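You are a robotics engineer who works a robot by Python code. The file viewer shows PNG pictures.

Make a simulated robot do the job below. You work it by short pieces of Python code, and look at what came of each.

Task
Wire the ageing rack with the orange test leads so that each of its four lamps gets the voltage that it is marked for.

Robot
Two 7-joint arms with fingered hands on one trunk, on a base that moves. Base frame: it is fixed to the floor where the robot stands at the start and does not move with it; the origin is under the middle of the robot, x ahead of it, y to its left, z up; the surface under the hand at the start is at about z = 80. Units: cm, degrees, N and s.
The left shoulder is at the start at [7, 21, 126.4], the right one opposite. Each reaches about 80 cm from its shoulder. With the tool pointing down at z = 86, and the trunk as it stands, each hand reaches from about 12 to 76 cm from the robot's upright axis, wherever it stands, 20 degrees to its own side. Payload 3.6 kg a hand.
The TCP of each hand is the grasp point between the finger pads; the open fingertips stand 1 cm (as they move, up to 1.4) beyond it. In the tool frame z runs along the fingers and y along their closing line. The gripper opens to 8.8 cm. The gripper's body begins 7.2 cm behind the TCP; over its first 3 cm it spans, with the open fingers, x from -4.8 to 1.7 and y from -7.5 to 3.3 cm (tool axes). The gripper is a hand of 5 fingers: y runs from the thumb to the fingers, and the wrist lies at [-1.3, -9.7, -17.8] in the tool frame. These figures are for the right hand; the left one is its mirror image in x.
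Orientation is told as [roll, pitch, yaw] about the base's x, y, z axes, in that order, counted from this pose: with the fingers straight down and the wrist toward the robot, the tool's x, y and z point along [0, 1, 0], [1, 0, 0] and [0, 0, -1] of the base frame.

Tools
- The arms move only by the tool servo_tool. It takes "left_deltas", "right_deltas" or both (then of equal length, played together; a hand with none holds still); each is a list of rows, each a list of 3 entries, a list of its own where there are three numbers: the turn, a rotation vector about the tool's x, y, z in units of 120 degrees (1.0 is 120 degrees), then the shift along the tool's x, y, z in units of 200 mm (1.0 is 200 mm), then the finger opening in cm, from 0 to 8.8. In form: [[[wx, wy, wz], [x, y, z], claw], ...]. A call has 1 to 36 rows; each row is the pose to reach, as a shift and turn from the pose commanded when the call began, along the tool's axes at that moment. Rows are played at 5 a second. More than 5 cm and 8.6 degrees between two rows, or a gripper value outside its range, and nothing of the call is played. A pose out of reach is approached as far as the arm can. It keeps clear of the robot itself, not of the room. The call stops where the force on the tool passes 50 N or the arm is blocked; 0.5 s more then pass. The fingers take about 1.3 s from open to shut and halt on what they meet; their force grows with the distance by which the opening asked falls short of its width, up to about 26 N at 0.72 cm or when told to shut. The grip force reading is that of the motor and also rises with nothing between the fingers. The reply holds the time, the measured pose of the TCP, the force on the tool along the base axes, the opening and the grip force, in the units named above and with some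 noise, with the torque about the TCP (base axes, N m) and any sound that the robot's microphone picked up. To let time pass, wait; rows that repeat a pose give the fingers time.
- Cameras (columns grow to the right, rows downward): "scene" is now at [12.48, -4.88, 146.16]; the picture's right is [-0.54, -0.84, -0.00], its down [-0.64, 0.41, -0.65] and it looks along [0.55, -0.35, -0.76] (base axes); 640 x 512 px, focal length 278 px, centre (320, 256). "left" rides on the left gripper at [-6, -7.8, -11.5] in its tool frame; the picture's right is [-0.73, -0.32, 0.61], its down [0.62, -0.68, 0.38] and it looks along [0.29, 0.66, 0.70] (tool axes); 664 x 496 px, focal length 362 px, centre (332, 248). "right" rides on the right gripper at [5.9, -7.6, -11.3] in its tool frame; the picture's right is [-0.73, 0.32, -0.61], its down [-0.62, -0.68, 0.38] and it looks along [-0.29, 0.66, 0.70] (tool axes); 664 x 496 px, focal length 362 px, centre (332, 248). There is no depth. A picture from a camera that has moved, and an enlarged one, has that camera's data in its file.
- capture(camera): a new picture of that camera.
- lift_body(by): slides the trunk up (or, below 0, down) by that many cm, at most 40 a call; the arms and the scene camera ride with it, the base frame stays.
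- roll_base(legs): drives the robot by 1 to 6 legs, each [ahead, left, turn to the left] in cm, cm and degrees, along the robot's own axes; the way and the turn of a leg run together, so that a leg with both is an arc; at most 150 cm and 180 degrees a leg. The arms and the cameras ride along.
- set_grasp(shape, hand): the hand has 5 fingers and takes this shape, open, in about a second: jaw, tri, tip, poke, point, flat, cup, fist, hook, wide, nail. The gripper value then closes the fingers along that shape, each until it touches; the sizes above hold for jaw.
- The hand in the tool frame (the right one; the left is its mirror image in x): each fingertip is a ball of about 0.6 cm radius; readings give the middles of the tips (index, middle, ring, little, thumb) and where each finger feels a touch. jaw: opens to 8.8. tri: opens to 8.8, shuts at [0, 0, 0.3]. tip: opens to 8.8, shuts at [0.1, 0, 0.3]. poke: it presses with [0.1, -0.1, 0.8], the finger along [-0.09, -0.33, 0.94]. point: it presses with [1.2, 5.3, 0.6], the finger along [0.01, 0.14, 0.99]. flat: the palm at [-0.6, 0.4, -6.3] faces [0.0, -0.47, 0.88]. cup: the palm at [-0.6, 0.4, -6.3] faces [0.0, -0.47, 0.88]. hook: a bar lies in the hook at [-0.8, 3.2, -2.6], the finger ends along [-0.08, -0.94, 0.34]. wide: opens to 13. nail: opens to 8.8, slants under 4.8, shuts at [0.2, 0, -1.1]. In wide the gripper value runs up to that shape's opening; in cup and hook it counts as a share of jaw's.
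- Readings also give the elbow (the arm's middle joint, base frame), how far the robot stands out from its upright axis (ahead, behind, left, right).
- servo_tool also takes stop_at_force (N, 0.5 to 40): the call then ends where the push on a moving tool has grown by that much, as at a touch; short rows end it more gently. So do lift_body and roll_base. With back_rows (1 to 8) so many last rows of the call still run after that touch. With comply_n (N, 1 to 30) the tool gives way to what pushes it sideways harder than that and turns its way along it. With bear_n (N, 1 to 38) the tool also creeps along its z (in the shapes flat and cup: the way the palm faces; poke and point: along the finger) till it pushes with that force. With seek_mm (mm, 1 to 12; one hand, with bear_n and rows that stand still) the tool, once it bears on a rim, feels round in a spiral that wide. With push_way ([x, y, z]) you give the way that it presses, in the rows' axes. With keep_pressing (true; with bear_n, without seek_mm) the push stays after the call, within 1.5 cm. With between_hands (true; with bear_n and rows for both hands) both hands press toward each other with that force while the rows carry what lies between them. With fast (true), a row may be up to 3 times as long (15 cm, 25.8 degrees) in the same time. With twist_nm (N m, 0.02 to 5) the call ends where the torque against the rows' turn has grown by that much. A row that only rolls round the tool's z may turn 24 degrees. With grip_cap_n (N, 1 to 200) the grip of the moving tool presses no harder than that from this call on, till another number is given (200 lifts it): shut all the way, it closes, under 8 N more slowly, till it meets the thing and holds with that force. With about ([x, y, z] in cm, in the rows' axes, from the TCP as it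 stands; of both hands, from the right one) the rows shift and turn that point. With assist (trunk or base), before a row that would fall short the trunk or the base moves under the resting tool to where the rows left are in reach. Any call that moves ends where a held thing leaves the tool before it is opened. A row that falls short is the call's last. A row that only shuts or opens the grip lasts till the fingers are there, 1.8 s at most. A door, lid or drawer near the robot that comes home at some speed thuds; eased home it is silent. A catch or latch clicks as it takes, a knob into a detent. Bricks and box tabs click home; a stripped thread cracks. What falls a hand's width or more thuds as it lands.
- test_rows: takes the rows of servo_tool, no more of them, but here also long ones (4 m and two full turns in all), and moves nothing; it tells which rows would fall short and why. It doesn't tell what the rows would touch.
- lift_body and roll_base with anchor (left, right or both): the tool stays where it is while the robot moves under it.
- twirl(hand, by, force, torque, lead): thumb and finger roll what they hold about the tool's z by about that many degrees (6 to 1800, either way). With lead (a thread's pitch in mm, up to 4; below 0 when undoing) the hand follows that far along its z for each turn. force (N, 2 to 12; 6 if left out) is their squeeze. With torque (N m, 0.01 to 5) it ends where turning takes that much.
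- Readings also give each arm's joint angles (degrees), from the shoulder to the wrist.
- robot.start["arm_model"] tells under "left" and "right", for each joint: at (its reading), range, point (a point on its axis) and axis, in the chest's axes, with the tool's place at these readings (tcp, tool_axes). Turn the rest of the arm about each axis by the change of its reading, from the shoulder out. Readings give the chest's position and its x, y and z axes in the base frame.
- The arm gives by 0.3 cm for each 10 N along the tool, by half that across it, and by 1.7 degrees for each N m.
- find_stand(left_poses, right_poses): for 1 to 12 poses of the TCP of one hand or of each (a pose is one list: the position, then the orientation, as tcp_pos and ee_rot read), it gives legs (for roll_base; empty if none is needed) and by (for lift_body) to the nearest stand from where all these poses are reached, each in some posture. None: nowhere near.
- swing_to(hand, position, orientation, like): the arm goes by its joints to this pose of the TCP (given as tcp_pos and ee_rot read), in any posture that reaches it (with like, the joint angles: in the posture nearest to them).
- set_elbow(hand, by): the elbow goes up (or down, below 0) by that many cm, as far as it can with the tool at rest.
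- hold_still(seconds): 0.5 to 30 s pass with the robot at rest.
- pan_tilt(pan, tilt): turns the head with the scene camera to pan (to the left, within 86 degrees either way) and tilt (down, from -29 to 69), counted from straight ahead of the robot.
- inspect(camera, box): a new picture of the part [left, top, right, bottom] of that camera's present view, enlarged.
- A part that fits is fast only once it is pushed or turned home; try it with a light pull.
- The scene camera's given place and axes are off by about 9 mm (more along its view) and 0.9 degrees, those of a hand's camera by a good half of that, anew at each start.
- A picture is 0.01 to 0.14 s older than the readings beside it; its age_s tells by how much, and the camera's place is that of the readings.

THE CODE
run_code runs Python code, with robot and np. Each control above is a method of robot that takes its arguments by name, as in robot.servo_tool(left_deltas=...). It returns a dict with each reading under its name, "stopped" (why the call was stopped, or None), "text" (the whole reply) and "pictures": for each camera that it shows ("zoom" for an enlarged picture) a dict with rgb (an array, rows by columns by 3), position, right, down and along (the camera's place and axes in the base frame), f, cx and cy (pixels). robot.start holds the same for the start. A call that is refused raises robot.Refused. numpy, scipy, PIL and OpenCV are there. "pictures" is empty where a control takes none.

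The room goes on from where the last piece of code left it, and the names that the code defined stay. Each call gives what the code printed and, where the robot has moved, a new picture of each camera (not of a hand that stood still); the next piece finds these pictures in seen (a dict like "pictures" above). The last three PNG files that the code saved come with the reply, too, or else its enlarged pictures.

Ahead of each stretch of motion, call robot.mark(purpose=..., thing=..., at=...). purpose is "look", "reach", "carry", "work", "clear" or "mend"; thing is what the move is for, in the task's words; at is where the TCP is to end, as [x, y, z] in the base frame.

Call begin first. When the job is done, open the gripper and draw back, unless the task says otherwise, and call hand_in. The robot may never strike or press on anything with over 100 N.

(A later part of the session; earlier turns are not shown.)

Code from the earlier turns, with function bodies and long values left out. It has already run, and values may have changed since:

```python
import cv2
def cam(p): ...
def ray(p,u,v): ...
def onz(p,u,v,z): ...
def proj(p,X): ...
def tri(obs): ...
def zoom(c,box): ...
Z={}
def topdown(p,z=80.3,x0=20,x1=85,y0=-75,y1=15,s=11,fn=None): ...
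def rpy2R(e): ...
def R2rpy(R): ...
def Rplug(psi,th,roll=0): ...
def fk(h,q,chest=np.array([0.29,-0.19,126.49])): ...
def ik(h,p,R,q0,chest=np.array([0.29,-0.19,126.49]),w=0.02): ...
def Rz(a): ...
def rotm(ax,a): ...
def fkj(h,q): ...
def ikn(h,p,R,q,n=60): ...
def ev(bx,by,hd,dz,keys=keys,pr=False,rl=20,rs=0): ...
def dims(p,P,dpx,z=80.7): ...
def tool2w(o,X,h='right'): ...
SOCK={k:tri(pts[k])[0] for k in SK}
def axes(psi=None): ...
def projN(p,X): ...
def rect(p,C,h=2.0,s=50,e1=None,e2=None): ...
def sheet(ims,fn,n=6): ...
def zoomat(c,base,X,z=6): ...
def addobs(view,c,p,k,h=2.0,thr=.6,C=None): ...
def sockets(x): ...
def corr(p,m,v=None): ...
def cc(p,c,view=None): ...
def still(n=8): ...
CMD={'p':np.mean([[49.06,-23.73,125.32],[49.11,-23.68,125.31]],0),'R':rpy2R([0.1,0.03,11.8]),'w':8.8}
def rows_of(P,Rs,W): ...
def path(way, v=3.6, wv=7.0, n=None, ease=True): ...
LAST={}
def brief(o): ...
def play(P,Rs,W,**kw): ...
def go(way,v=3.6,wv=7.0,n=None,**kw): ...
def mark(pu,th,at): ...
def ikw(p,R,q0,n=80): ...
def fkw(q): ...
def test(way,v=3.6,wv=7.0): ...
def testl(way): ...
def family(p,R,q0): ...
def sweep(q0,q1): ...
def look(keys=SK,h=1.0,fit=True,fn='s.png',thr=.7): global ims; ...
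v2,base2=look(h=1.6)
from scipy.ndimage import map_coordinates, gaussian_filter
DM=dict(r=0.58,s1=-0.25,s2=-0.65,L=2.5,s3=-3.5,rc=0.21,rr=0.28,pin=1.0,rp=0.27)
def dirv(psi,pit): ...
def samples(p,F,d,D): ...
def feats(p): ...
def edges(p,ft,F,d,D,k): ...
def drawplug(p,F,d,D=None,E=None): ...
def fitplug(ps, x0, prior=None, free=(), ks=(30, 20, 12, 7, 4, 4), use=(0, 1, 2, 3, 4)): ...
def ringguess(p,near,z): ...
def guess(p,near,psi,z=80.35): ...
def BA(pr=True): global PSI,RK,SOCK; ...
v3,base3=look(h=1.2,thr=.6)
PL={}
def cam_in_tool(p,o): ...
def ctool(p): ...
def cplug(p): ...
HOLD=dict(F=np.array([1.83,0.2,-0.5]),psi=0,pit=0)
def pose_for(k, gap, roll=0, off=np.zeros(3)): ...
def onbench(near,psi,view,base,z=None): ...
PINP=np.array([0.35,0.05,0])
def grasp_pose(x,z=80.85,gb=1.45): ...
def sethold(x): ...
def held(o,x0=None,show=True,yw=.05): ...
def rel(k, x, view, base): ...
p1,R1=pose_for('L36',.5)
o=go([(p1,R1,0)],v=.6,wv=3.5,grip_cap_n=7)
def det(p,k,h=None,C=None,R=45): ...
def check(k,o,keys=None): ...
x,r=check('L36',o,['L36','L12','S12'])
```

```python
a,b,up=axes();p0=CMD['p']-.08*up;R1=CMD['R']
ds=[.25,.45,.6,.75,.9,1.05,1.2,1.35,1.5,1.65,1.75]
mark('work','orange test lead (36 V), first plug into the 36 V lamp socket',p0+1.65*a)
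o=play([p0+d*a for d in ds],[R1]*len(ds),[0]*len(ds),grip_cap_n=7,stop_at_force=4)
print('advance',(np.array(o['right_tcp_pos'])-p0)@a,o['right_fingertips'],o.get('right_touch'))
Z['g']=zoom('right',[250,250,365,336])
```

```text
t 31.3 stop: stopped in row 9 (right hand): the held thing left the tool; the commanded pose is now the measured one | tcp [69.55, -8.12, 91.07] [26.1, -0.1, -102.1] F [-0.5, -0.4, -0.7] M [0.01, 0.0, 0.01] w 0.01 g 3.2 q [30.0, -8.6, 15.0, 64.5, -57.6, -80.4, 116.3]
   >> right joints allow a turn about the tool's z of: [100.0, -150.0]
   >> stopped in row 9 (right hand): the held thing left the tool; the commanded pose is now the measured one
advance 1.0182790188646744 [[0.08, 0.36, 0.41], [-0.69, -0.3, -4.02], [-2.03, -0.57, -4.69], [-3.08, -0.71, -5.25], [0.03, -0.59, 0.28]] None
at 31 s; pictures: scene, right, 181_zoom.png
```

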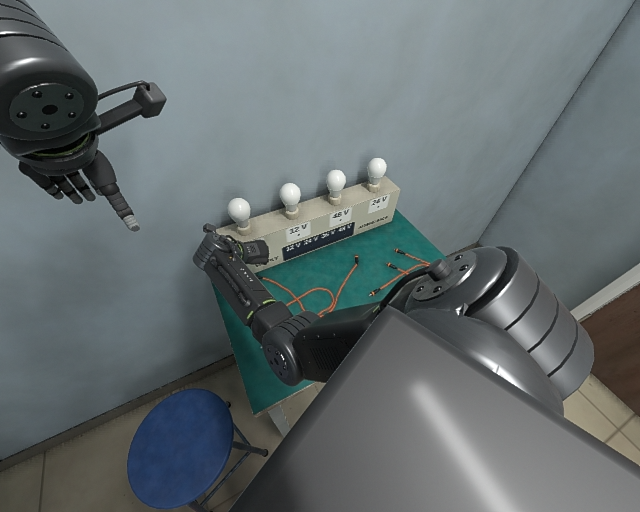

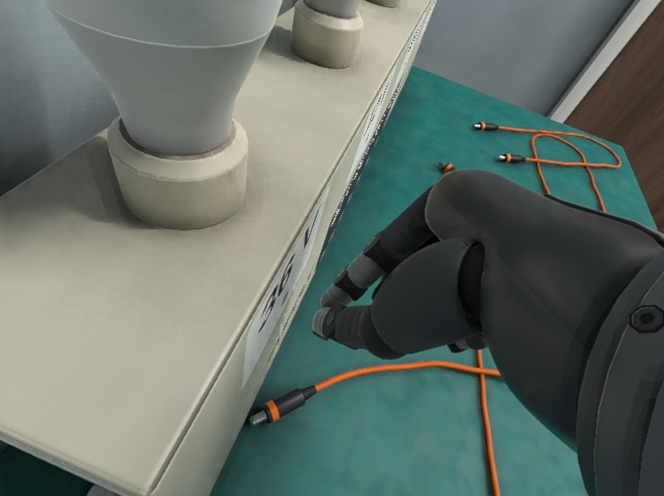

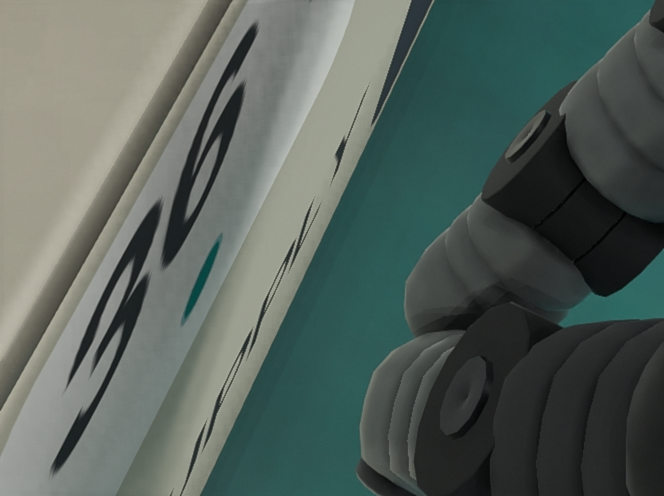

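```python
v,base=look(['L36','L12'],thr=.72,fn=None)
bc=cc(base,'right',v);Xr=onz(bc,272,412,80.7);Xt=onz(bc,314,389,80.4);print(Xr,Xt,np.degrees(np.arctan2(*(Xr-Xt)[1::-1])))
ZP=80.5
x,im=onbench((Xr+Xt)/2*[1,1,0]+[0,0,80.5],np.degrees(np.arctan2(*(Xr-Xt)[1::-1])),v,base);PL['B1']=x
a,b,up=axes();print('tip gap',(SOCK['L36']-x[:3]-dirv(x[3],0))@a,'grip gap',(SOCK['L36']-x[:3]+1.45*dirv(x[3],0))@a)
zc=zoom('scene',[70,60,190,156]);p=cc(zc,'scene');imc=zc['rgb'].copy();oo=LAST['o']
for X in ([-6,-7.8,-11.5],):
    W=tool2w(oo,X,'left');u=proj(p,W);dd=(W-p['position'])@p['along'];print(u,dd)
    for rr_ in(1,2,3): cv2.circle(imc,(int(u[0]),int(u[1])),int(rr_*p['f']/dd),(255,0,0),1)
sheet([im,imc],'a.png')
```

```text
rack [ 67.34 -30.5  -11.47  90.39  83.11  14.97   6.38] sd [0.05 0.06 0.1  0.19 0.19] | right mount [-0.3   0.09 -1.42 -0.09 -0.2  -0.  ] | last view [ 0.02 -0.11  0.01 -0.01 -0.01  0.02]
res rms 0.004 max 0.013 [] cost 15.7 63
[70.9  -6.27 80.7 ] [68.49 -8.28 80.4 ] 39.796964601419646
plug [71.24 -6.1  80.5  37.51 -1.17] sd [0.01 0.01 0.01 0.24 0.29] n [48] med 0.34
tip gap 0.36817178229520947 grip gap 1.976247640035325
[403.3  306.02] 26.496745918142416
at 31 s; pictures: a.png
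```

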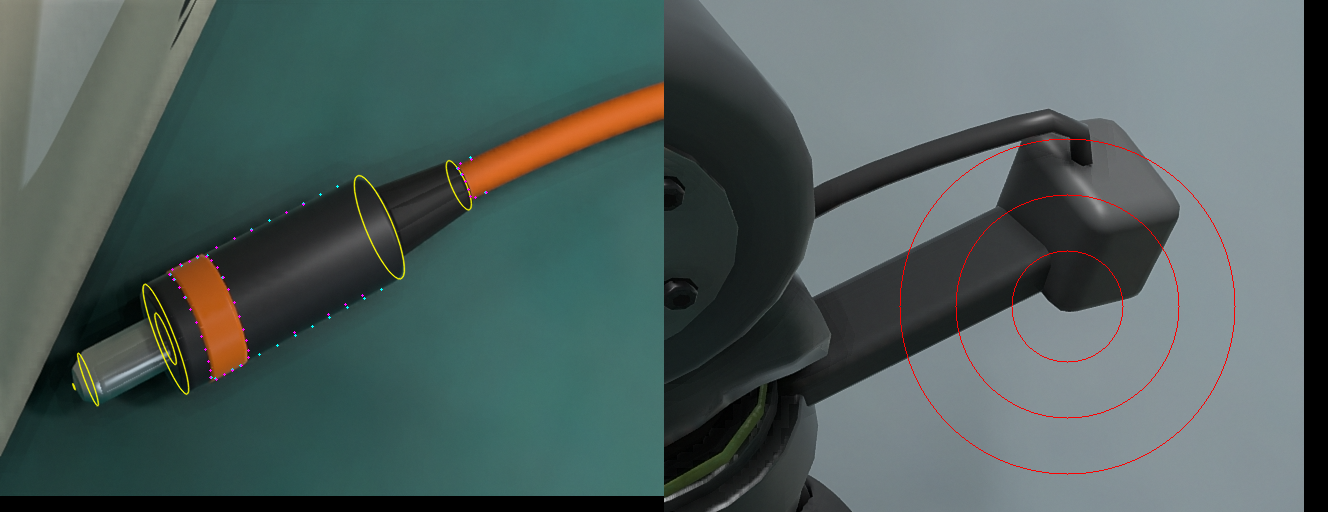

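```python
x=PL['B1'];hp=27.;Rg=Rplug(hp,40)
g=x[:3]-1.85*dirv(x[3],0);tg=g-Rz(hp)@PINP;tg[2]=80.87
way=[(np.array([67.3,-8.3,88.5]),Rplug(5,34),2.2),(tg-.8*a+[0,0,3.0],Rg,2.2)]
test(way+[(tg,Rg,2.2)])
mark('mend','orange test lead (36 V), fallen plug',tg)
P,Rs,W=path(way,v=2.,wv=6.);o=play(P,Rs,[2.2]*len(P),grip_cap_n=7)
v,base=look(['L36','L12','S12'],thr=.72,fn=None)
x,im=onbench(g,x[3],v,base);sheet([im],'a.png')
```

```text
10 rows: every row is in reach
t 33.8 stop: None | tcp [68.68, -7.21, 83.78] [40.2, 0.3, -63.0] F [-0.4, 0.4, -0.1] M [0.06, 0.05, -0.04] w 2.23 g 0.0 q [9.1, 14.1, -8.9, 73.1, -29.1, -44.5, 115.5]
   >> right joints allow a turn about the tool's z of: [160.0, -50.0]
rack [ 67.31 -30.48 -11.44  90.45  83.16  14.97   6.39] sd [0.05 0.05 0.09 0.17 0.17] | right mount [-0.25  0.06 -1.49 -0.1  -0.23 -0.02] | last view [ 0.02 -0.08  0.03  0.01 -0.02 -0.01]
res rms 0.004 max 0.013 [] cost 17.0 65
plug [71.24 -6.09 80.5  37.82  0.46] sd [0.01 0.01 0.01 0.48 0.3 ] n [38] med 0.44
at 34 s; pictures: scene, right, a.png
```

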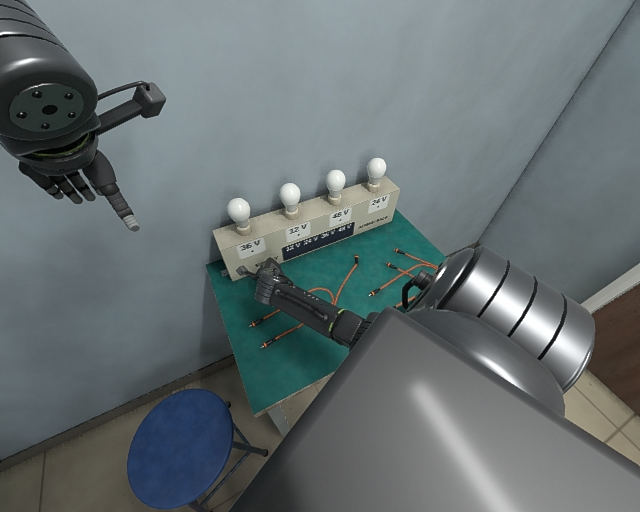

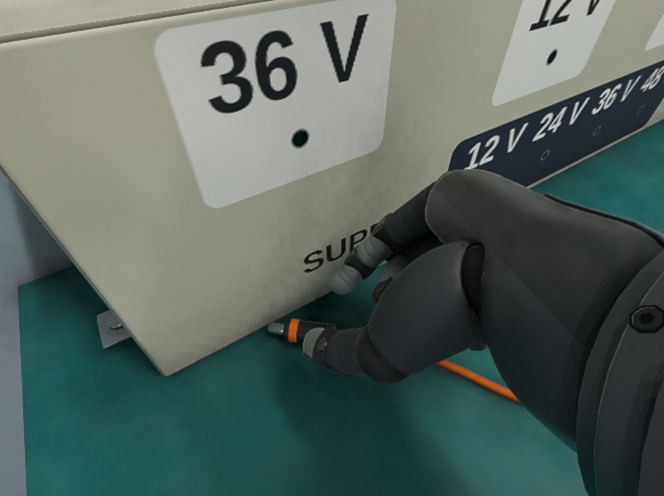

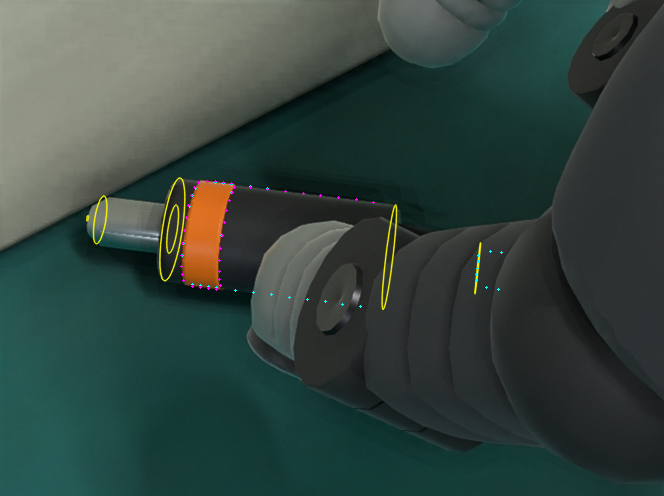

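```python
ps=[cc(Z['B2b'],'right',v3),cc(Z['B2a'],'right',v2),cc(Z['r3'],'right','r0')]
xx,_=fitplug(ps,PL['B2'],free=('r','s2','s3'),ks=(20,12,8,4,4));PL['B2']=xx[:5];ZP=round(float(xx[2]),2)
x,im=onbench(g,x[3],v,base)
g=x[:3]-1.85*dirv(x[3],0);tg=g-Rz(hp)@PINP;tg[2]=80.9
o=play([tg-.3*a+[0,0,1.9],tg+[0,0,1.0],tg+[0,0,.45],tg+[0,0,.15],tg],[Rg]*5,[2.2]*5,stop_at_force=5);print(o.get('right_touch'))
if not o['stopped']:
    o=play([tg],[Rg],[0],grip_cap_n=7);print(o['right_fingertips'],o.get('right_touch'))
    t=o.get('right_touch')
    if t and t[0] and t[4]:
        e=np.array([64.3,-9.3,80.95]);R2=Rplug(10,37)
        mark('mend','orange test lead (36 V), fallen plug',e)
        o=go([(tg-1.2*a+[0,0,.4],Rg,0),(e+[.8,.3,.4],R2,0),(e,R2,0)],v=1.2,wv=5,grip_cap_n=7);print(o['right_fingertips'],o.get('right_touch'))
Z['g']=zoom('right',[262,255,377,341])
```

```text
plug [ 56.2  -38.38  80.56 -41.34   1.29   0.58  -0.69  -3.5 ] sd [0.01 0.01 0.01 0.25 0.53] n [37, 47, 55] med 0.56
plug [71.2  -6.07 80.56 38.03  0.44] sd [0.01 0.01 0.01 0.5  0.31] n [38] med 0.41
t 35.5 stop: None | tcp [69.43, -7.5, 81.02] [40.1, 0.1, -63.0] F [-0.4, -0.4, 1.4] M [0.04, 0.02, 0.02] w 2.27 g 0.0 q [12.3, 12.4, -8.4, 63.0, -34.0, -38.4, 119.9]
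   >> right joints allow a turn about the tool's z of: [110.0, -30.0]
[None, None, None, None, [-0.48, -1.91, 0.84]]
t 36.7 stop: None | tcp [69.39, -7.47, 81.0] [40.1, 0.2, -63.0] F [0.0, 0.8, 1.9] M [0.05, -0.02, 0.02] w 0.52 g 4.9 q [12.2, 12.4, -8.4, 63.0, -33.9, -38.4, 120.0]
   >> right joints allow a turn about the tool's z of: [110.0, -30.0]
[[0.13, 0.89, 0.32], [-0.72, -0.17, -4.02], [-2.14, -0.63, -4.76], [-3.05, -0.69, -5.32], [0.1, -1.03, 0.41]] [[-0.09, 0.48, 0.41], None, None, None, [-0.09, -0.72, 0.49]]
t 38.9 stop: None | tcp [64.28, -9.45, 81.14] [37.3, 0.2, -80.4] F [0.6, 0.3, 2.0] M [-0.01, 0.02, 0.0] w 0.31 g 5.0 q [7.1, 12.4, -12.4, 72.1, -37.7, -59.5, 133.5]
   >> right joints allow a turn about the tool's z of: [200.0, -210.0]
[[0.15, 1.04, 0.28], [-0.64, -0.28, -4.64], [-2.11, -0.48, -5.19], [-2.99, -0.59, -5.73], [0.1, -1.03, 0.41]] [[0.01, 0.53, 0.43], None, None, None, [0.08, -0.56, 0.43]]
at 40 s; pictures: scene, right, 196_zoom.png, 200_zoom.png
```

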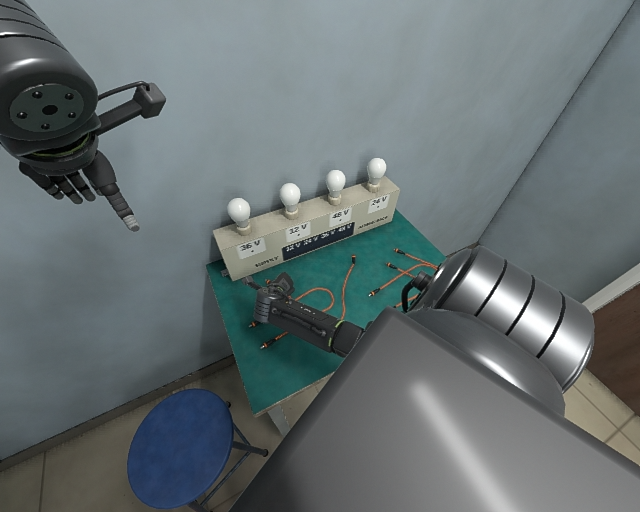

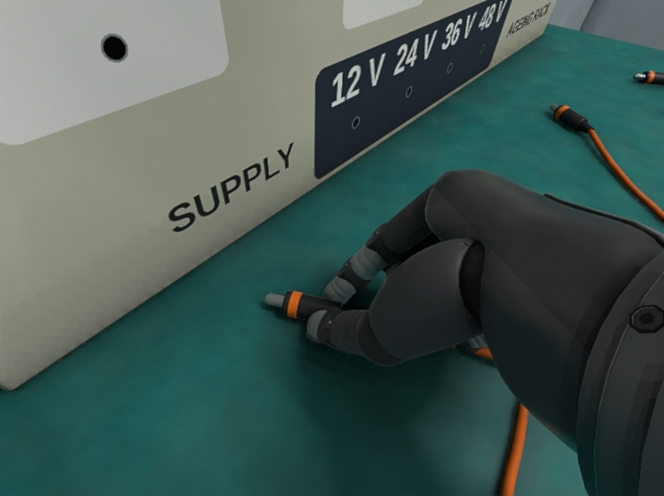

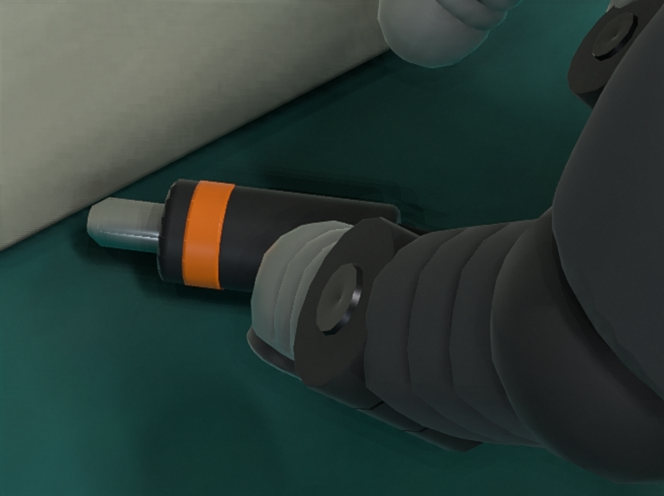

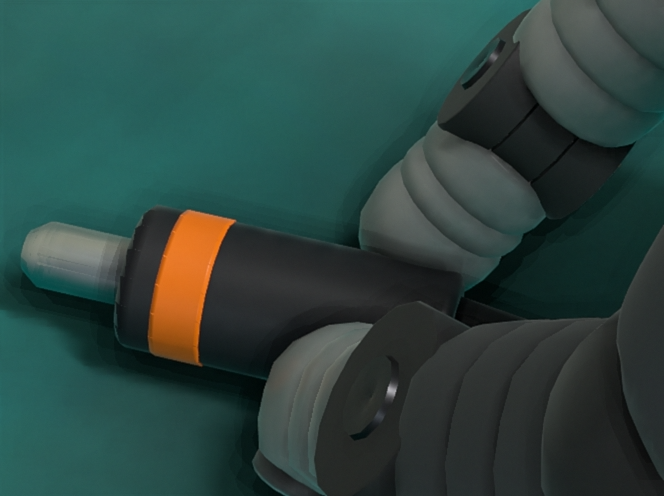

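```python
e=CMD['p'].copy();R2=CMD['R']
mark('mend','orange test lead (36 V), fallen plug',e+[0,0,3])
o=play([e,e+[0,0,.6],e+[0,0,1.8],e+[0,0,2.8]],[R2,R2,Rplug(11,33),Rplug(12,29)],[2.4,2.6,3.2,4])
o=robot.set_grasp(shape='nail',hand='right');brief(o);print(o['right_fingertips'])
o=play([CMD['p']],[CMD['R']],[2.3]);print(o['right_fingertips'])
Z['n']=zoom('right',[290,215,470,400])
v,base=look(['L36','L12','S12','S24','S36'],thr=.72,fn=None)
x,im=onbench([64.8,-9.2,80.5],15,v,base);PL['B1']=x
sheet([Z['n']['rgb'],im],'a.png')
```

```text
t 42.3 stop: None | tcp [64.26, -9.45, 83.67] [28.9, 0.2, -78.0] F [0.7, -0.6, -0.5] M [-0.02, 0.04, 0.03] w 3.86 g 0.1 q [8.4, 13.6, -11.3, 79.2, -29.1, -69.1, 118.5]
   >> right joints allow a turn about the tool's z of: [190.0, -360.0]
t 43.2 stop: None | tcp [64.3, -9.45, 83.67] [28.9, 0.2, -78.0] F [-0.3, 0.1, -0.5] M [0.0, -0.01, -0.01] w 8.19 g 0.0 q [8.4, 13.6, -11.3, 79.1, -29.1, -69.0, 118.5]
[[0.02, 4.91, 0.19], [-0.64, -0.29, -4.03], [-2.11, -0.55, -4.63], [-3.04, -0.71, -5.26], [-0.04, -4.93, 0.1]]
t 45.2 stop: None | tcp [64.3, -9.45, 83.67] [28.9, 0.2, -78.0] F [0.4, -0.2, 0.7] M [0.0, -0.01, -0.01] w 2.38 g 0.1 q [8.4, 13.6, -11.3, 79.0, -29.1, -69.0, 118.5]
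   >> right joints allow a turn about the tool's z of: [190.0, -360.0]
[[0.16, 1.68, -1.11], [-0.71, -0.28, -3.91], [-2.13, -0.58, -4.73], [-3.04, -0.71, -5.26], [0.08, -1.87, -1.07]]
rack [ 67.3  -30.47 -11.43  90.46  83.17  14.97   6.39] sd [0.05 0.05 0.09 0.16 0.17] | right mount [-0.23  0.05 -1.5  -0.11 -0.24 -0.03] | last view [ 0.02 -0.03  0.02  0.02 -0.01  0.01]
res rms 0.004 max 0.013 [] cost 17.5 70
plug [66.52 -8.79 80.56 16.55  0.44] sd [0.   0.01 0.01 0.41 0.3 ] n [38] med 0.26
at 45 s; pictures: scene, right, a.png
```

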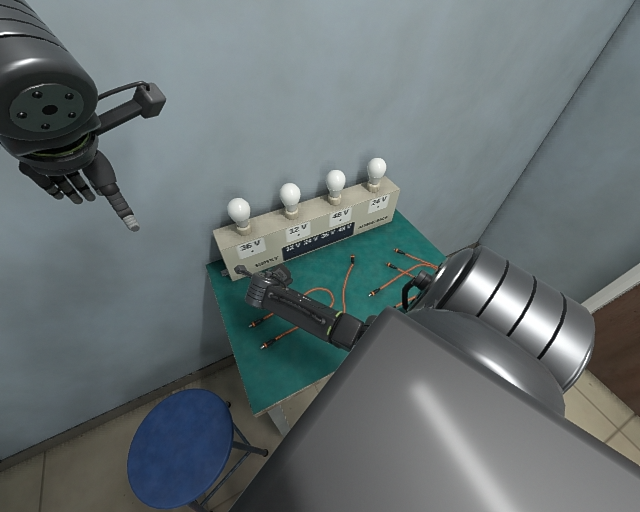

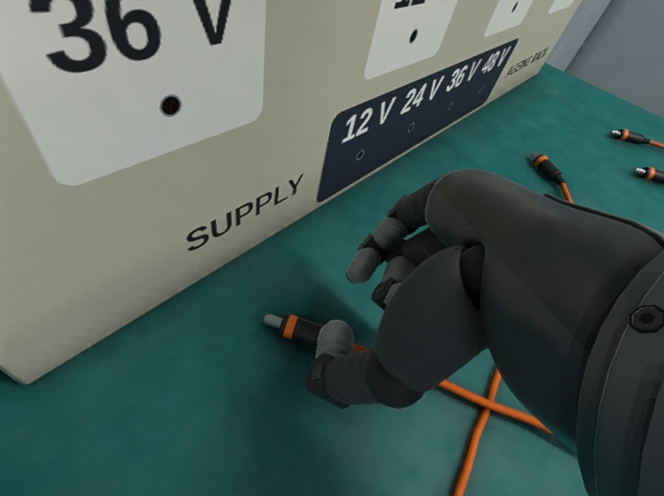

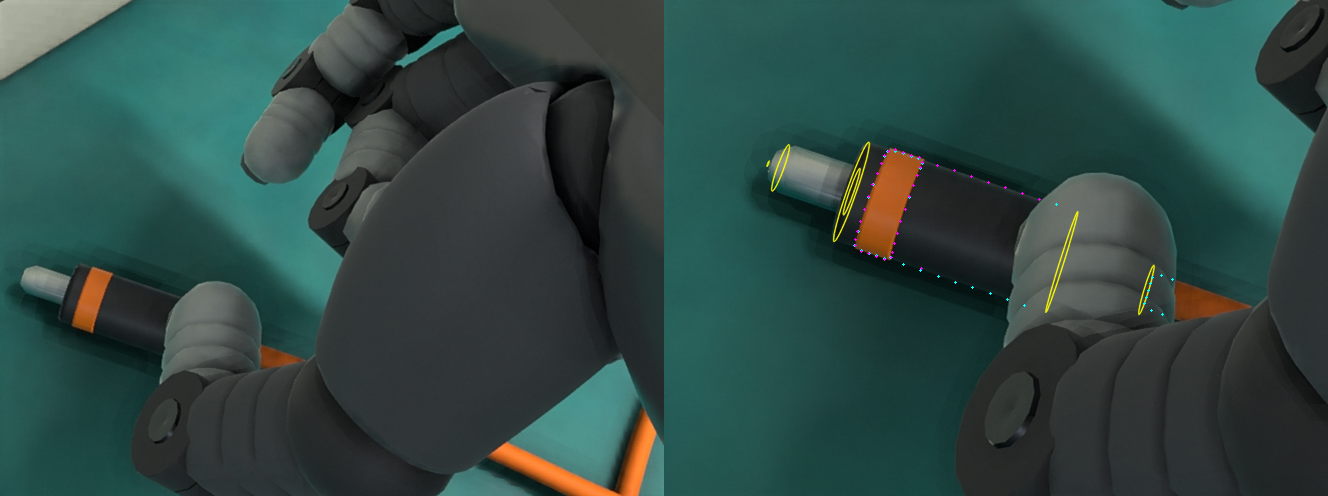

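```python
TH=28.;RP=Rplug(0,TH)
PINP=RP@np.array([0.15,-0.05,-1.1]);print(PINP);PINP[2]=0
tg,Rg=grasp_pose(PL['B1'],z=79.8,gb=1.5);print(tg)
mark('mend','orange test lead (36 V), fallen plug',tg)
hs=[2.6,1.5,.8,.45,.3,.15,0,-.12,-.24,-.36]
P=[tg+[0,0,h] for h in hs];P[0]=(CMD['p']*.4+tg*.6)*[1,1,0]+[0,0,P[0][2]]
o=play(P,[Rg]*len(hs),[2.3]*len(hs),stop_at_force=3);print(o['right_fingertips'],o.get('right_touch'))
def pf(o):
    print('tips',[RP@o['right_fingertips'][i] for i in(0,4)],'touch',[(i,RP@t) for i,t in enumerate(o.get('right_touch') or []) if t])
pf(o)
Z['g0']=zoom('right',[280,240,420,380])
```

```text
[-0.38  0.05  1.04]
[65.47 -9.16 79.8 ]
t 48.7 stop: stopped in row 10 (right hand): the force on the tool changed by as much as was asked; the commanded pose now lies on the row's line, as far along as the tool got | tcp [65.45, -9.15, 79.6] [28.1, -0.3, -73.7] F [-0.6, 0.1, 0.7] M [0.03, -0.01, 0.03] w 2.35 g 0.2 q [12.0, 13.1, -13.0, 66.4, -30.5, -59.1, 120.2]
   >> right joints allow a turn about the tool's z of: [120.0, -80.0]
   >> stopped in row 10 (right hand): the force on the tool changed by as much as was asked; the commanded pose now lies on the row's line, as far along as the tool got
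[[0.16, 1.77, -1.02], [-0.71, -0.28, -3.91], [-2.06, -0.56, -4.66], [-3.04, -0.71, -5.26], [0.34, -1.83, -1.18]] [None, None, None, None, [-0.22, -2.12, -0.49]]
tips [array([-0.34, -1.77,  0.98]), array([-0.25,  1.83,  1.2 ])] touch [(4, array([-0.42,  2.12,  0.33]))]
at 49 s; pictures: scene, right, 215_zoom.png
```

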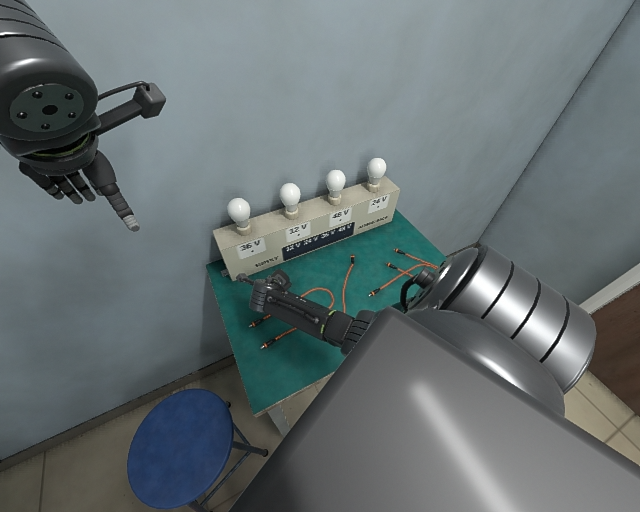

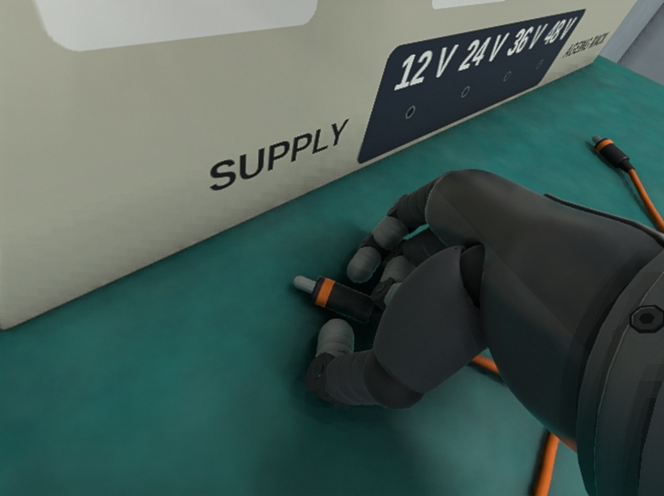

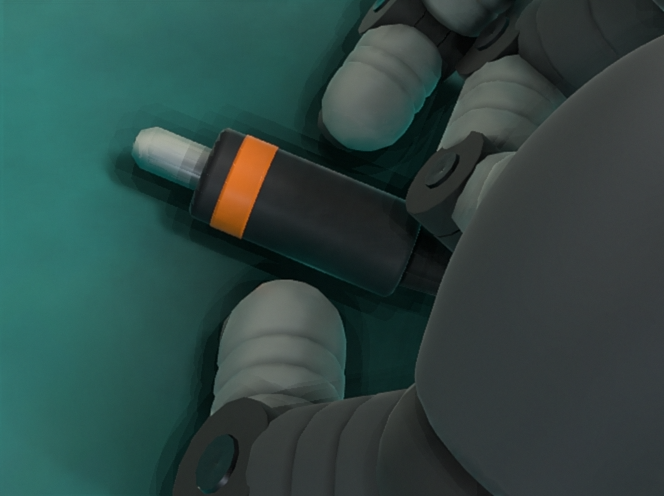

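```python
tg[2]=79.52;CMD.update(p=tg.copy(),R=Rg)
o=play([tg],[Rg],[0],grip_cap_n=10);pf(o)
Z['g1']=zoom('right',[280,255,390,337])
mark('carry','orange test lead (36 V), first plug',tg+[0,0,2])
o=play([tg+[0,0,h] for h in(.3,1.0,2.0)],[Rg]*3,[0]*3,grip_cap_n=10);pf(o)
Z['g']=zoom('right',[280,255,390,337])
ims2=[]
for n in('g0','g1','g'):
    p=cplug(Z[n]);x0=guess(p,[.7,0,.9],0,z=.92)
    if n=='g0': x,im=fitplug([p],x0,prior=lambda y:[(y[2]-.93)/.005,(y[4]-.5)/.2],free=('r','s2'),use=(0,1,2))
    else:
        ft=o['right_fingertips'];yc=-((ft[0][1]-.55)+(ft[4][1]+.65))/2
        x,im=fitplug([p],x0,prior=lambda y:[(y[1]-(y[0]+.35)*np.tan(np.radians(y[3]))-yc)/.05],use=(0,1,2));ims2+=im
sheet(ims2,'a.png')
```

```text
t 49.5 stop: None | tcp [65.45, -9.15, 79.6] [28.1, -0.3, -73.7] F [-0.2, -0.6, 0.3] M [0.0, 0.0, -0.03] w 1.12 g 0.8 q [12.0, 13.1, -13.0, 66.3, -30.5, -59.1, 120.2]
   >> right joints allow a turn about the tool's z of: [120.0, -80.0]
tips [array([-0.22, -0.87,  0.97]), array([-0.36,  1.32,  1.11])] touch [(0, array([-0.17, -0.4 ,  0.81])), (4, array([-0.35,  1.13,  0.71]))]
t 50.7 stop: None | tcp [65.33, -9.23, 81.66] [28.1, -0.3, -73.7] F [0.6, -0.5, 0.1] M [0.01, 0.0, -0.02] w 0.59 g 4.2 q [10.5, 13.8, -12.1, 72.3, -28.9, -62.5, 117.1]
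   >> right joints allow a turn about the tool's z of: [150.0, -360.0]
tips [array([-0.22, -0.72,  1.05]), array([-0.37,  1.16,  1.12])] touch [(0, array([-0.32, -0.38,  0.94])), (4, array([-0.33,  0.73,  1.04]))]
plug [ 1.26  0.01  0.93  0.04  0.49  0.58 -0.67] sd [0.   0.01 0.   0.44 0.2 ] n [37] med 0.1
plug [ 1.27  0.12  0.98 -0.69 -0.58] sd [0.01 0.04 0.07 0.65 1.03] n [36] med 0.47
plug [1.29 0.21 0.85 2.84 0.53] sd [0.01 0.04 0.06 0.77 1.15] n [36] med 0.41
at 51 s; pictures: scene, right, a.png
```

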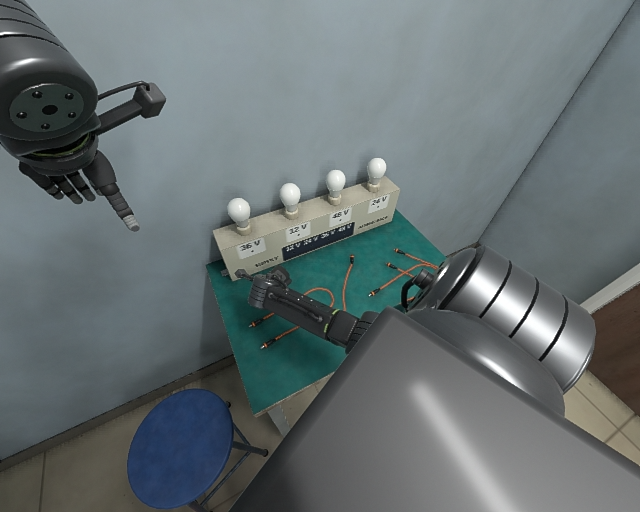

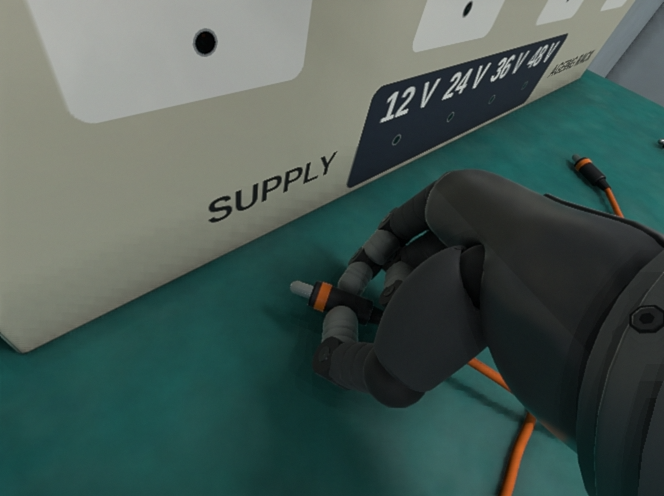

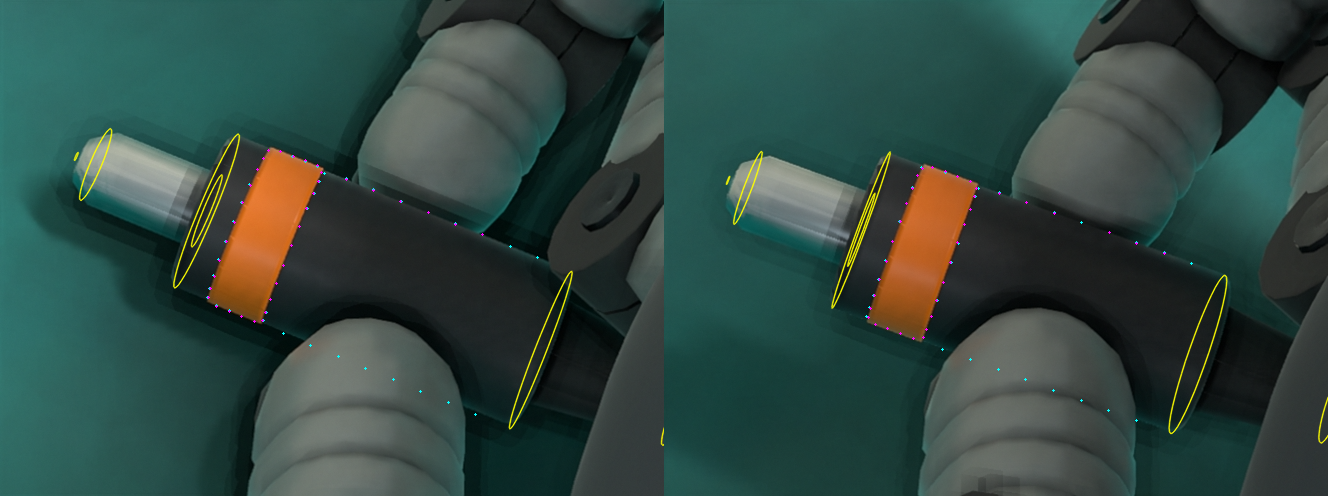

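```python
sethold(x)
def held(o,x0=None,yw=.05):
    z=zoom('right',[280,250,390,332]);p=cplug(z)
    t=o.get('right_touch');ft=o['right_fingertips']
    yc=-((ft[0][1]-.55)+(ft[4][1]+.65))/2
    x0=guess(p,[.8,0,.9],0,z=.88) if x0 is None else x0
    x,im=fitplug([p],x0,prior=lambda y:[(y[1]-(y[0]+.35)*np.tan(np.radians(y[3]))-yc)/yw],use=(0,1,2))
    pf(o);print('centre height at pinch',round(x[2]-(x[0]+.3)*np.tan(np.radians(x[4])),2))
    return x,im[0],z
def check(k,o,keys=None):
    v,base=look(keys or [k],thr=.72,fn=None)
    x,im,z=held(o);r=rel(k,x,v,base)
    zz=zoom('right',[255,240,370,326]);pw=cc(zz,'right',v);im2=zz['rgb'].copy();a,b,up=axes()
    cv2.line(im2,tuple(proj(pw,SOCK[k]).astype(int)),tuple(proj(pw,SOCK[k]-4*a).astype(int)),(255,0,0),1)
    sheet([im,im2],'a.png');return x,r
HOLD.update(psi=0,pit=1.)
p1,R1=pose_for('S24',1.6);print(p1)
way=[(np.array([64.8,-17,83.2]),Rplug(2,TH),0),(p1,R1,0)]
testl(way+[(pose_for('S24',-1.3)[0],R1,0)])
mark('carry','orange test lead (24 V), first plug',p1)
o=go(way,v=2.2,grip_cap_n=10)
x,r=check('S24',o,['S12','S24','S36','S48','L48'])
```

```text
[ 64.07 -26.78  82.35]
every row is in reach
t 53.4 stop: None | tcp [63.92, -26.74, 82.27] [27.2, 0.0, -101.3] F [-0.5, -0.6, -0.2] M [-0.02, 0.01, 0.01] w 0.59 g 4.3 q [13.9, 20.4, 2.5, 62.5, -26.1, -68.1, 124.6]
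   >> right joints allow a turn about the tool's z of: [90.0, -200.0]
rack [ 67.3  -30.47 -11.43  90.46  83.18  14.97   6.39] sd [0.05 0.05 0.09 0.16 0.16] | right mount [-0.23  0.04 -1.5  -0.11 -0.24 -0.03] | last view [-0.01 -0.02 -0.03  0.03  0.   -0.08]
res rms 0.004 max 0.013 [] cost 18.2 75
plug [1.3  0.1  0.72 2.81 1.83] sd [0.01 0.04 0.05 0.63 1.06] n [35] med 0.17
tips [array([-0.22, -0.72,  1.05]), array([-0.37,  1.16,  1.12])] touch [(0, array([-0.35, -0.23,  0.94])), (4, array([-0.34,  0.75,  1.07]))]
centre height at pinch 0.67
S24 gap,left,up,yaw,pitch [ 1.77 -0.04 -0.05  2.85  0.85]
at 53 s; pictures: scene, right, a.png
```

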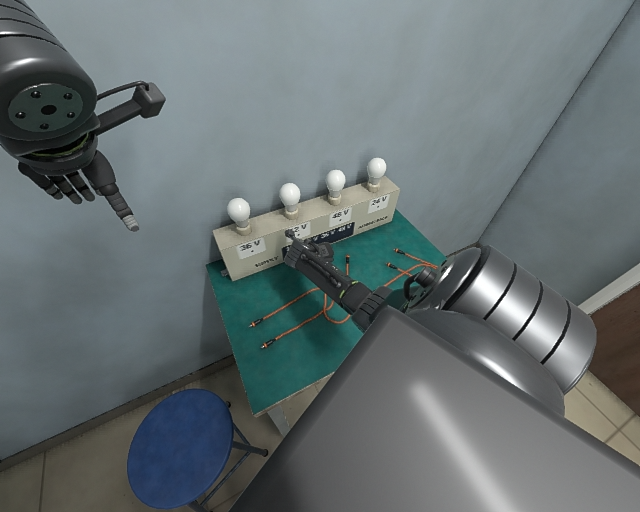

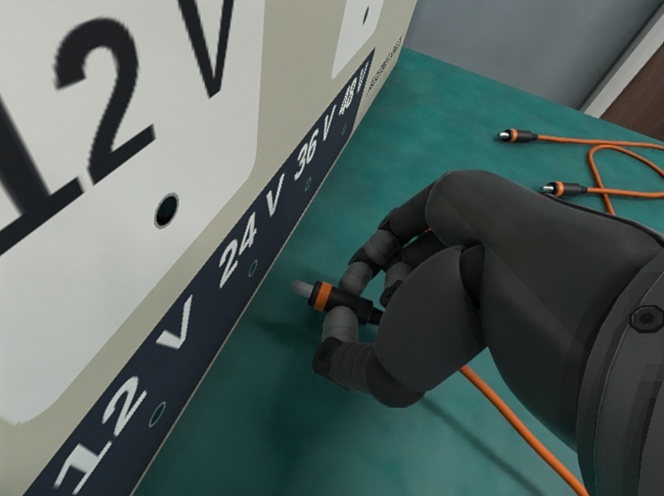

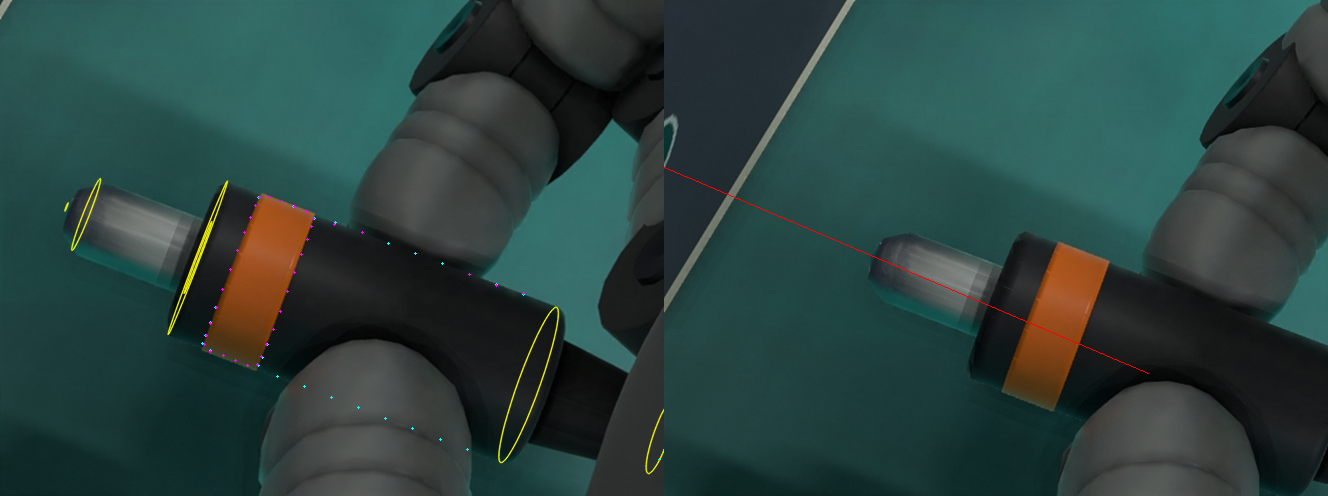

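```python
DM.update(rb=.575,rp=.275)
def samples(p,F,d,D):
    c=p['position']-F;e1=c-(c@d)*d;h=np.linalg.norm(e1);e1/=h;e2=np.cross(d,e1);X=[];N=[];K=[]
    r=D['r'];al=np.arccos(r/h)
    for s,sg in((D['s1'],-1),(D['s2'],1)):
        for t in np.radians(np.linspace(-70,70,11)): X.append(F+s*d+r*(np.cos(t)*e1+np.sin(t)*e2));N.append(sg*d);K.append(0)
    for sg in(1,-1):
        n=np.cos(al)*e1+sg*np.sin(al)*e2
        for s in np.linspace(D['s1']-.07,D['s2']+.07,4): X.append(F+s*d+r*n);N.append(-n);K.append(1)
        for s in np.linspace(D['s2']-.1,-D['L']+.2,10): X.append(F+s*d+D['rb']*n);N.append(n);K.append(2)
        for s in(D['s3']-.12,D['s3']-.25): X.append(F+s*d+sg*D['rc']*e2);N.append(-sg*e2);K.append(4)
        for s in np.linspace(.25,.75,5): X.append(F+s*d+sg*D['rp']*e2);N.append(sg*e2);K.append(5)
        for rr_ in(.45,.48): X.append(F-D['L']*d+sg*rr_*e2);N.append(-d);K.append(6)
    for t in(-.06,-.02,.02,.06): X.append(F+D['pin']*d+t*e2-np.sign((c-d)@d)*np.sqrt(.13**2-t*t)*e1);N.append(d);K.append(7)
    w=np.clip(.5+((c-D['s3']*d)@d)/h*3,0,1);rj=D['rc']*(1-w)+D['rr']*w
    for t in np.radians([-35,-17,0,17,35]): X.append(F+D['s3']*d+rj*(np.cos(t)*e1+np.sin(t)*e2));N.append(-d);K.append(3)
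    return np.array(X),np.array(N),np.array(K)
def feats(p):
    im=gaussian_filter(p['rgb'].astype('f4'),(1.,1.,0));O=np.clip((im[...,0]-im[...,2])/(im.sum(2)+60)*3,0,1)
    return O,im
def edges(p,ft,F,d,D,k):
    X,N,K=samples(p,F,d,D);u=np.stack(projN(p,X),1);n=np.stack(projN(p,X+.01*N),1)-u;n/=np.linalg.norm(n,axis=1)[:,None]
    t=np.arange(-k,k+.1,.5);out=[]
    for i in range(len(X)):
        q=u[i]+t[:,None]*n[i]-.5;V=np.stack([map_coordinates(ft[1][...,c],[q[:,1],q[:,0]],order=1,mode='nearest') for c in range(3)],1)
        G_=np.gradient(V,.5,axis=0)
        if K[i] in(0,1,3,4): g=G_[:,0]-G_[:,2];th=5
        elif K[i] in(2,6): g=G_[:,1];th=2.5
        else: g=np.abs(G_[:,1]-G_[:,0])+.3*np.abs(G_).sum(1);th=3
        j=(g*(1-.3*(t/k)**2)).argmax();lo=max(0,j-5);w=np.clip(g[lo:j+6]-.4*g[j],0,999)+1e-9
        out.append((u[i]+n[i]*(t[lo:j+6]@w/w.sum()),g[j]>th and 1<j<len(t)-2))
    return np.array([o_[0] for o_ in out]),n,np.array([o_[1] for o_ in out]),K
US=(0,1,2,5,6,7)
p=cplug(Z['g0']);x0=np.array([1.26,0,.93,0,.5])
xa,ima=fitplug([p],x0,prior=lambda y:[(y[2]-.95)/.005,(y[4]-.5)/.2],free=('r','rb','s2','pin','L','rp'),use=US,ks=(10,6,4,4));print(np.round(xa[5:],3).tolist())
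np.set_printoptions(precision=3)
print(xa)
ps=[cc(Z['B2b'],'right',v3),cc(Z['B2a'],'right',v2),cc(Z['r3'],'right','r0')]
xx,imx=fitplug(ps,PL['B2'],free=('r','rb','s2','pin','L','rp','s3'),ks=(10,6,4,4),use=range(8))
p=cplug(Z['g1']);xb,imb=fitplug([p],x0,free=(),use=US,ks=(20,10,6,4,4))
sheet(ima+imx[:1]+imb,'a.png',2)
```

```text
plug [ 1.25  0.02  0.95  0.21  0.49  0.58  0.54 -0.65  0.96  2.52  0.27] sd [0.   0.   0.   0.25 0.2 ] n [62] med 0.1
[0.582, 0.542, -0.654, 0.957, 2.519, 0.27]
[ 1.248  0.018  0.95   0.208  0.486  0.582  0.542 -0.654  0.957  2.519  0.27 ]
plug [ 56.186 -38.354  80.567 -40.774   0.312   0.581   0.556  -0.662   0.963   2.604   0.269  -3.538] sd [0.004 0.004 0.006 0.161 0.269] n [55, 72, 77] med 0.28
plug [ 1.247  0.048  0.866 -2.384 -3.418] sd [0.004 0.018 0.028 0.268 0.373] n [52] med 0.4
at 53 s; pictures: a.png
```

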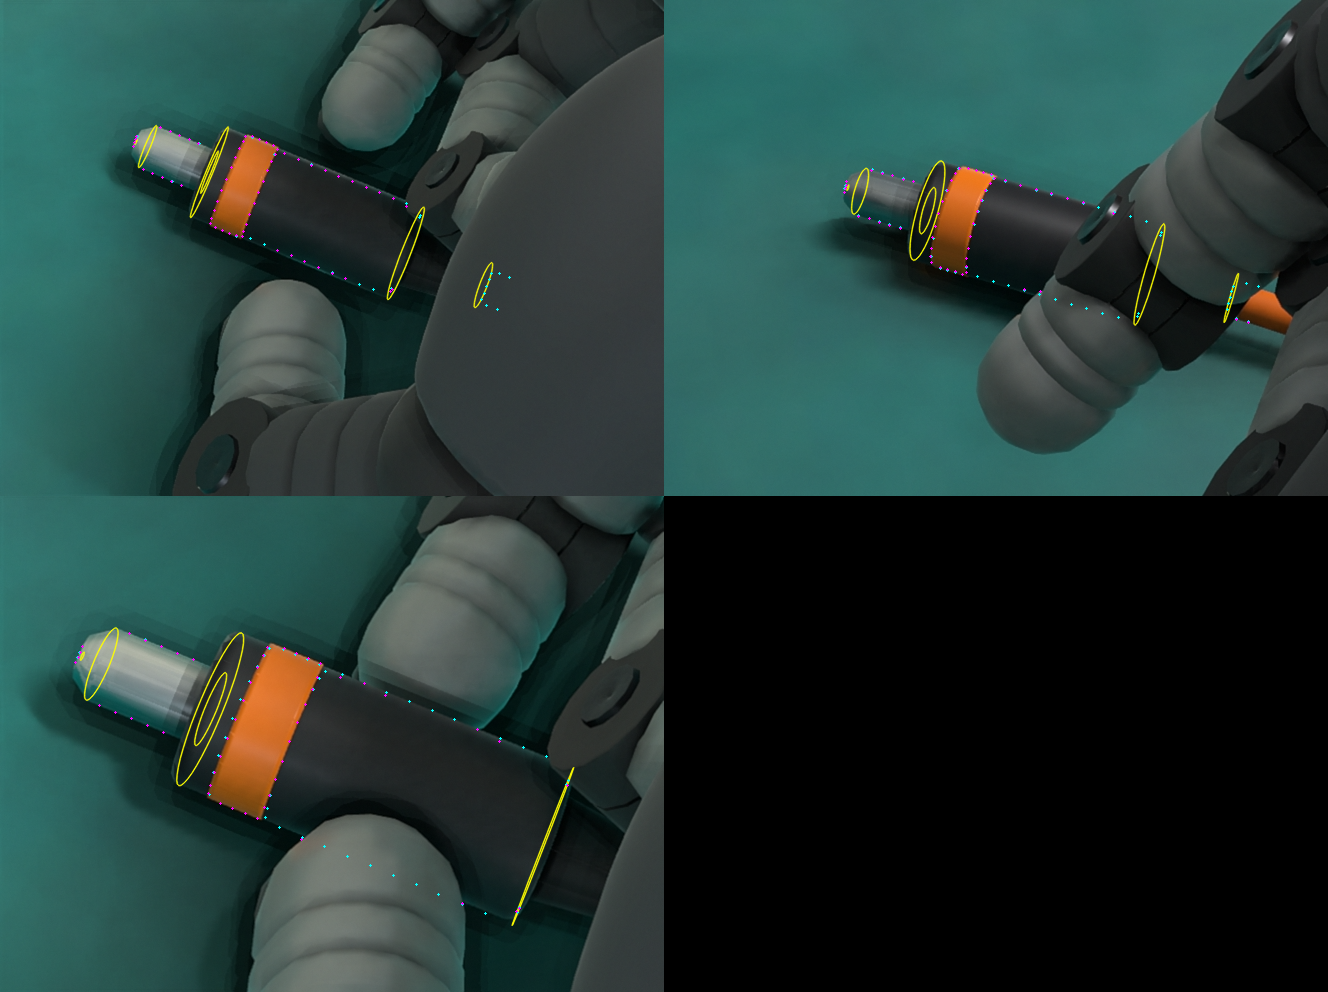

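```python
DM.update(r=.582,rb=.548,s2=-.657,pin=.96,L=2.52,rp=.27,s3=-3.53)
p=cplug(Z['g1']);xb,imb=fitplug([p],x0,use=US,ks=(20,10,6,4,4))
p=cplug(Z['g']);xb,imb=fitplug([p],x0,use=US,ks=(20,10,6,4,4))
def held(o,x0=None,yw=.15):
    z=zoom('right',[280,250,390,332]);p=cplug(z)
    ft=o['right_fingertips'];yc=-((ft[0][1]-.55)+(ft[4][1]+.65))/2
    x0=guess(p,[.8,0,.9],0,z=.88) if x0 is None else x0
    x,im=fitplug([p],x0,prior=lambda y:[(y[1]-(y[0]+.35)*np.tan(np.radians(y[3]))-yc)/yw],use=US)
    pf(o);print('centre at pinch: left',round(x[1]-(x[0]+.3)*np.tan(np.radians(x[3])),2),'up',round(x[2]-(x[0]+.3)*np.tan(np.radians(x[4])),2))
    return x,im[0],z
x,r=check('S24',o,['S12','S24','S36','S48','L48','L12'])
```

```text
plug [ 1.268  0.099  0.946 -0.11  -0.402] sd [0.003 0.016 0.023 0.262 0.334] n [56] med 0.47
plug [1.286 0.087 0.854 2.843 0.647] sd [0.004 0.026 0.039 0.312 0.423] n [35] med 0.33
rack [ 67.3   -30.473 -11.422  90.465  83.18   14.968   6.386] sd [0.047 0.048 0.086 0.154 0.157] | right mount [-0.227  0.037 -1.499 -0.123 -0.235 -0.035] | last view [-0.006 -0.013 -0.014  0.044  0.006 -0.068]
res rms 0.004 max 0.013 [] cost 18.9 81
plug [ 1.259  0.261  0.95   2.132 -0.329] sd [0.003 0.014 0.021 0.236 0.308] n [55] med 0.51
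tips [array([-0.219, -0.72 ,  1.05 ]), array([-0.368,  1.16 ,  1.118])] touch [(0, array([-0.35 , -0.23 ,  0.935])), (4, array([-0.345,  0.75 ,  1.074]))]
centre at pinch: left 0.2 up 0.96
S24 gap,left,up,yaw,pitch [ 1.851  0.116  0.161  2.181 -1.314]
at 53 s; pictures: a.png
```

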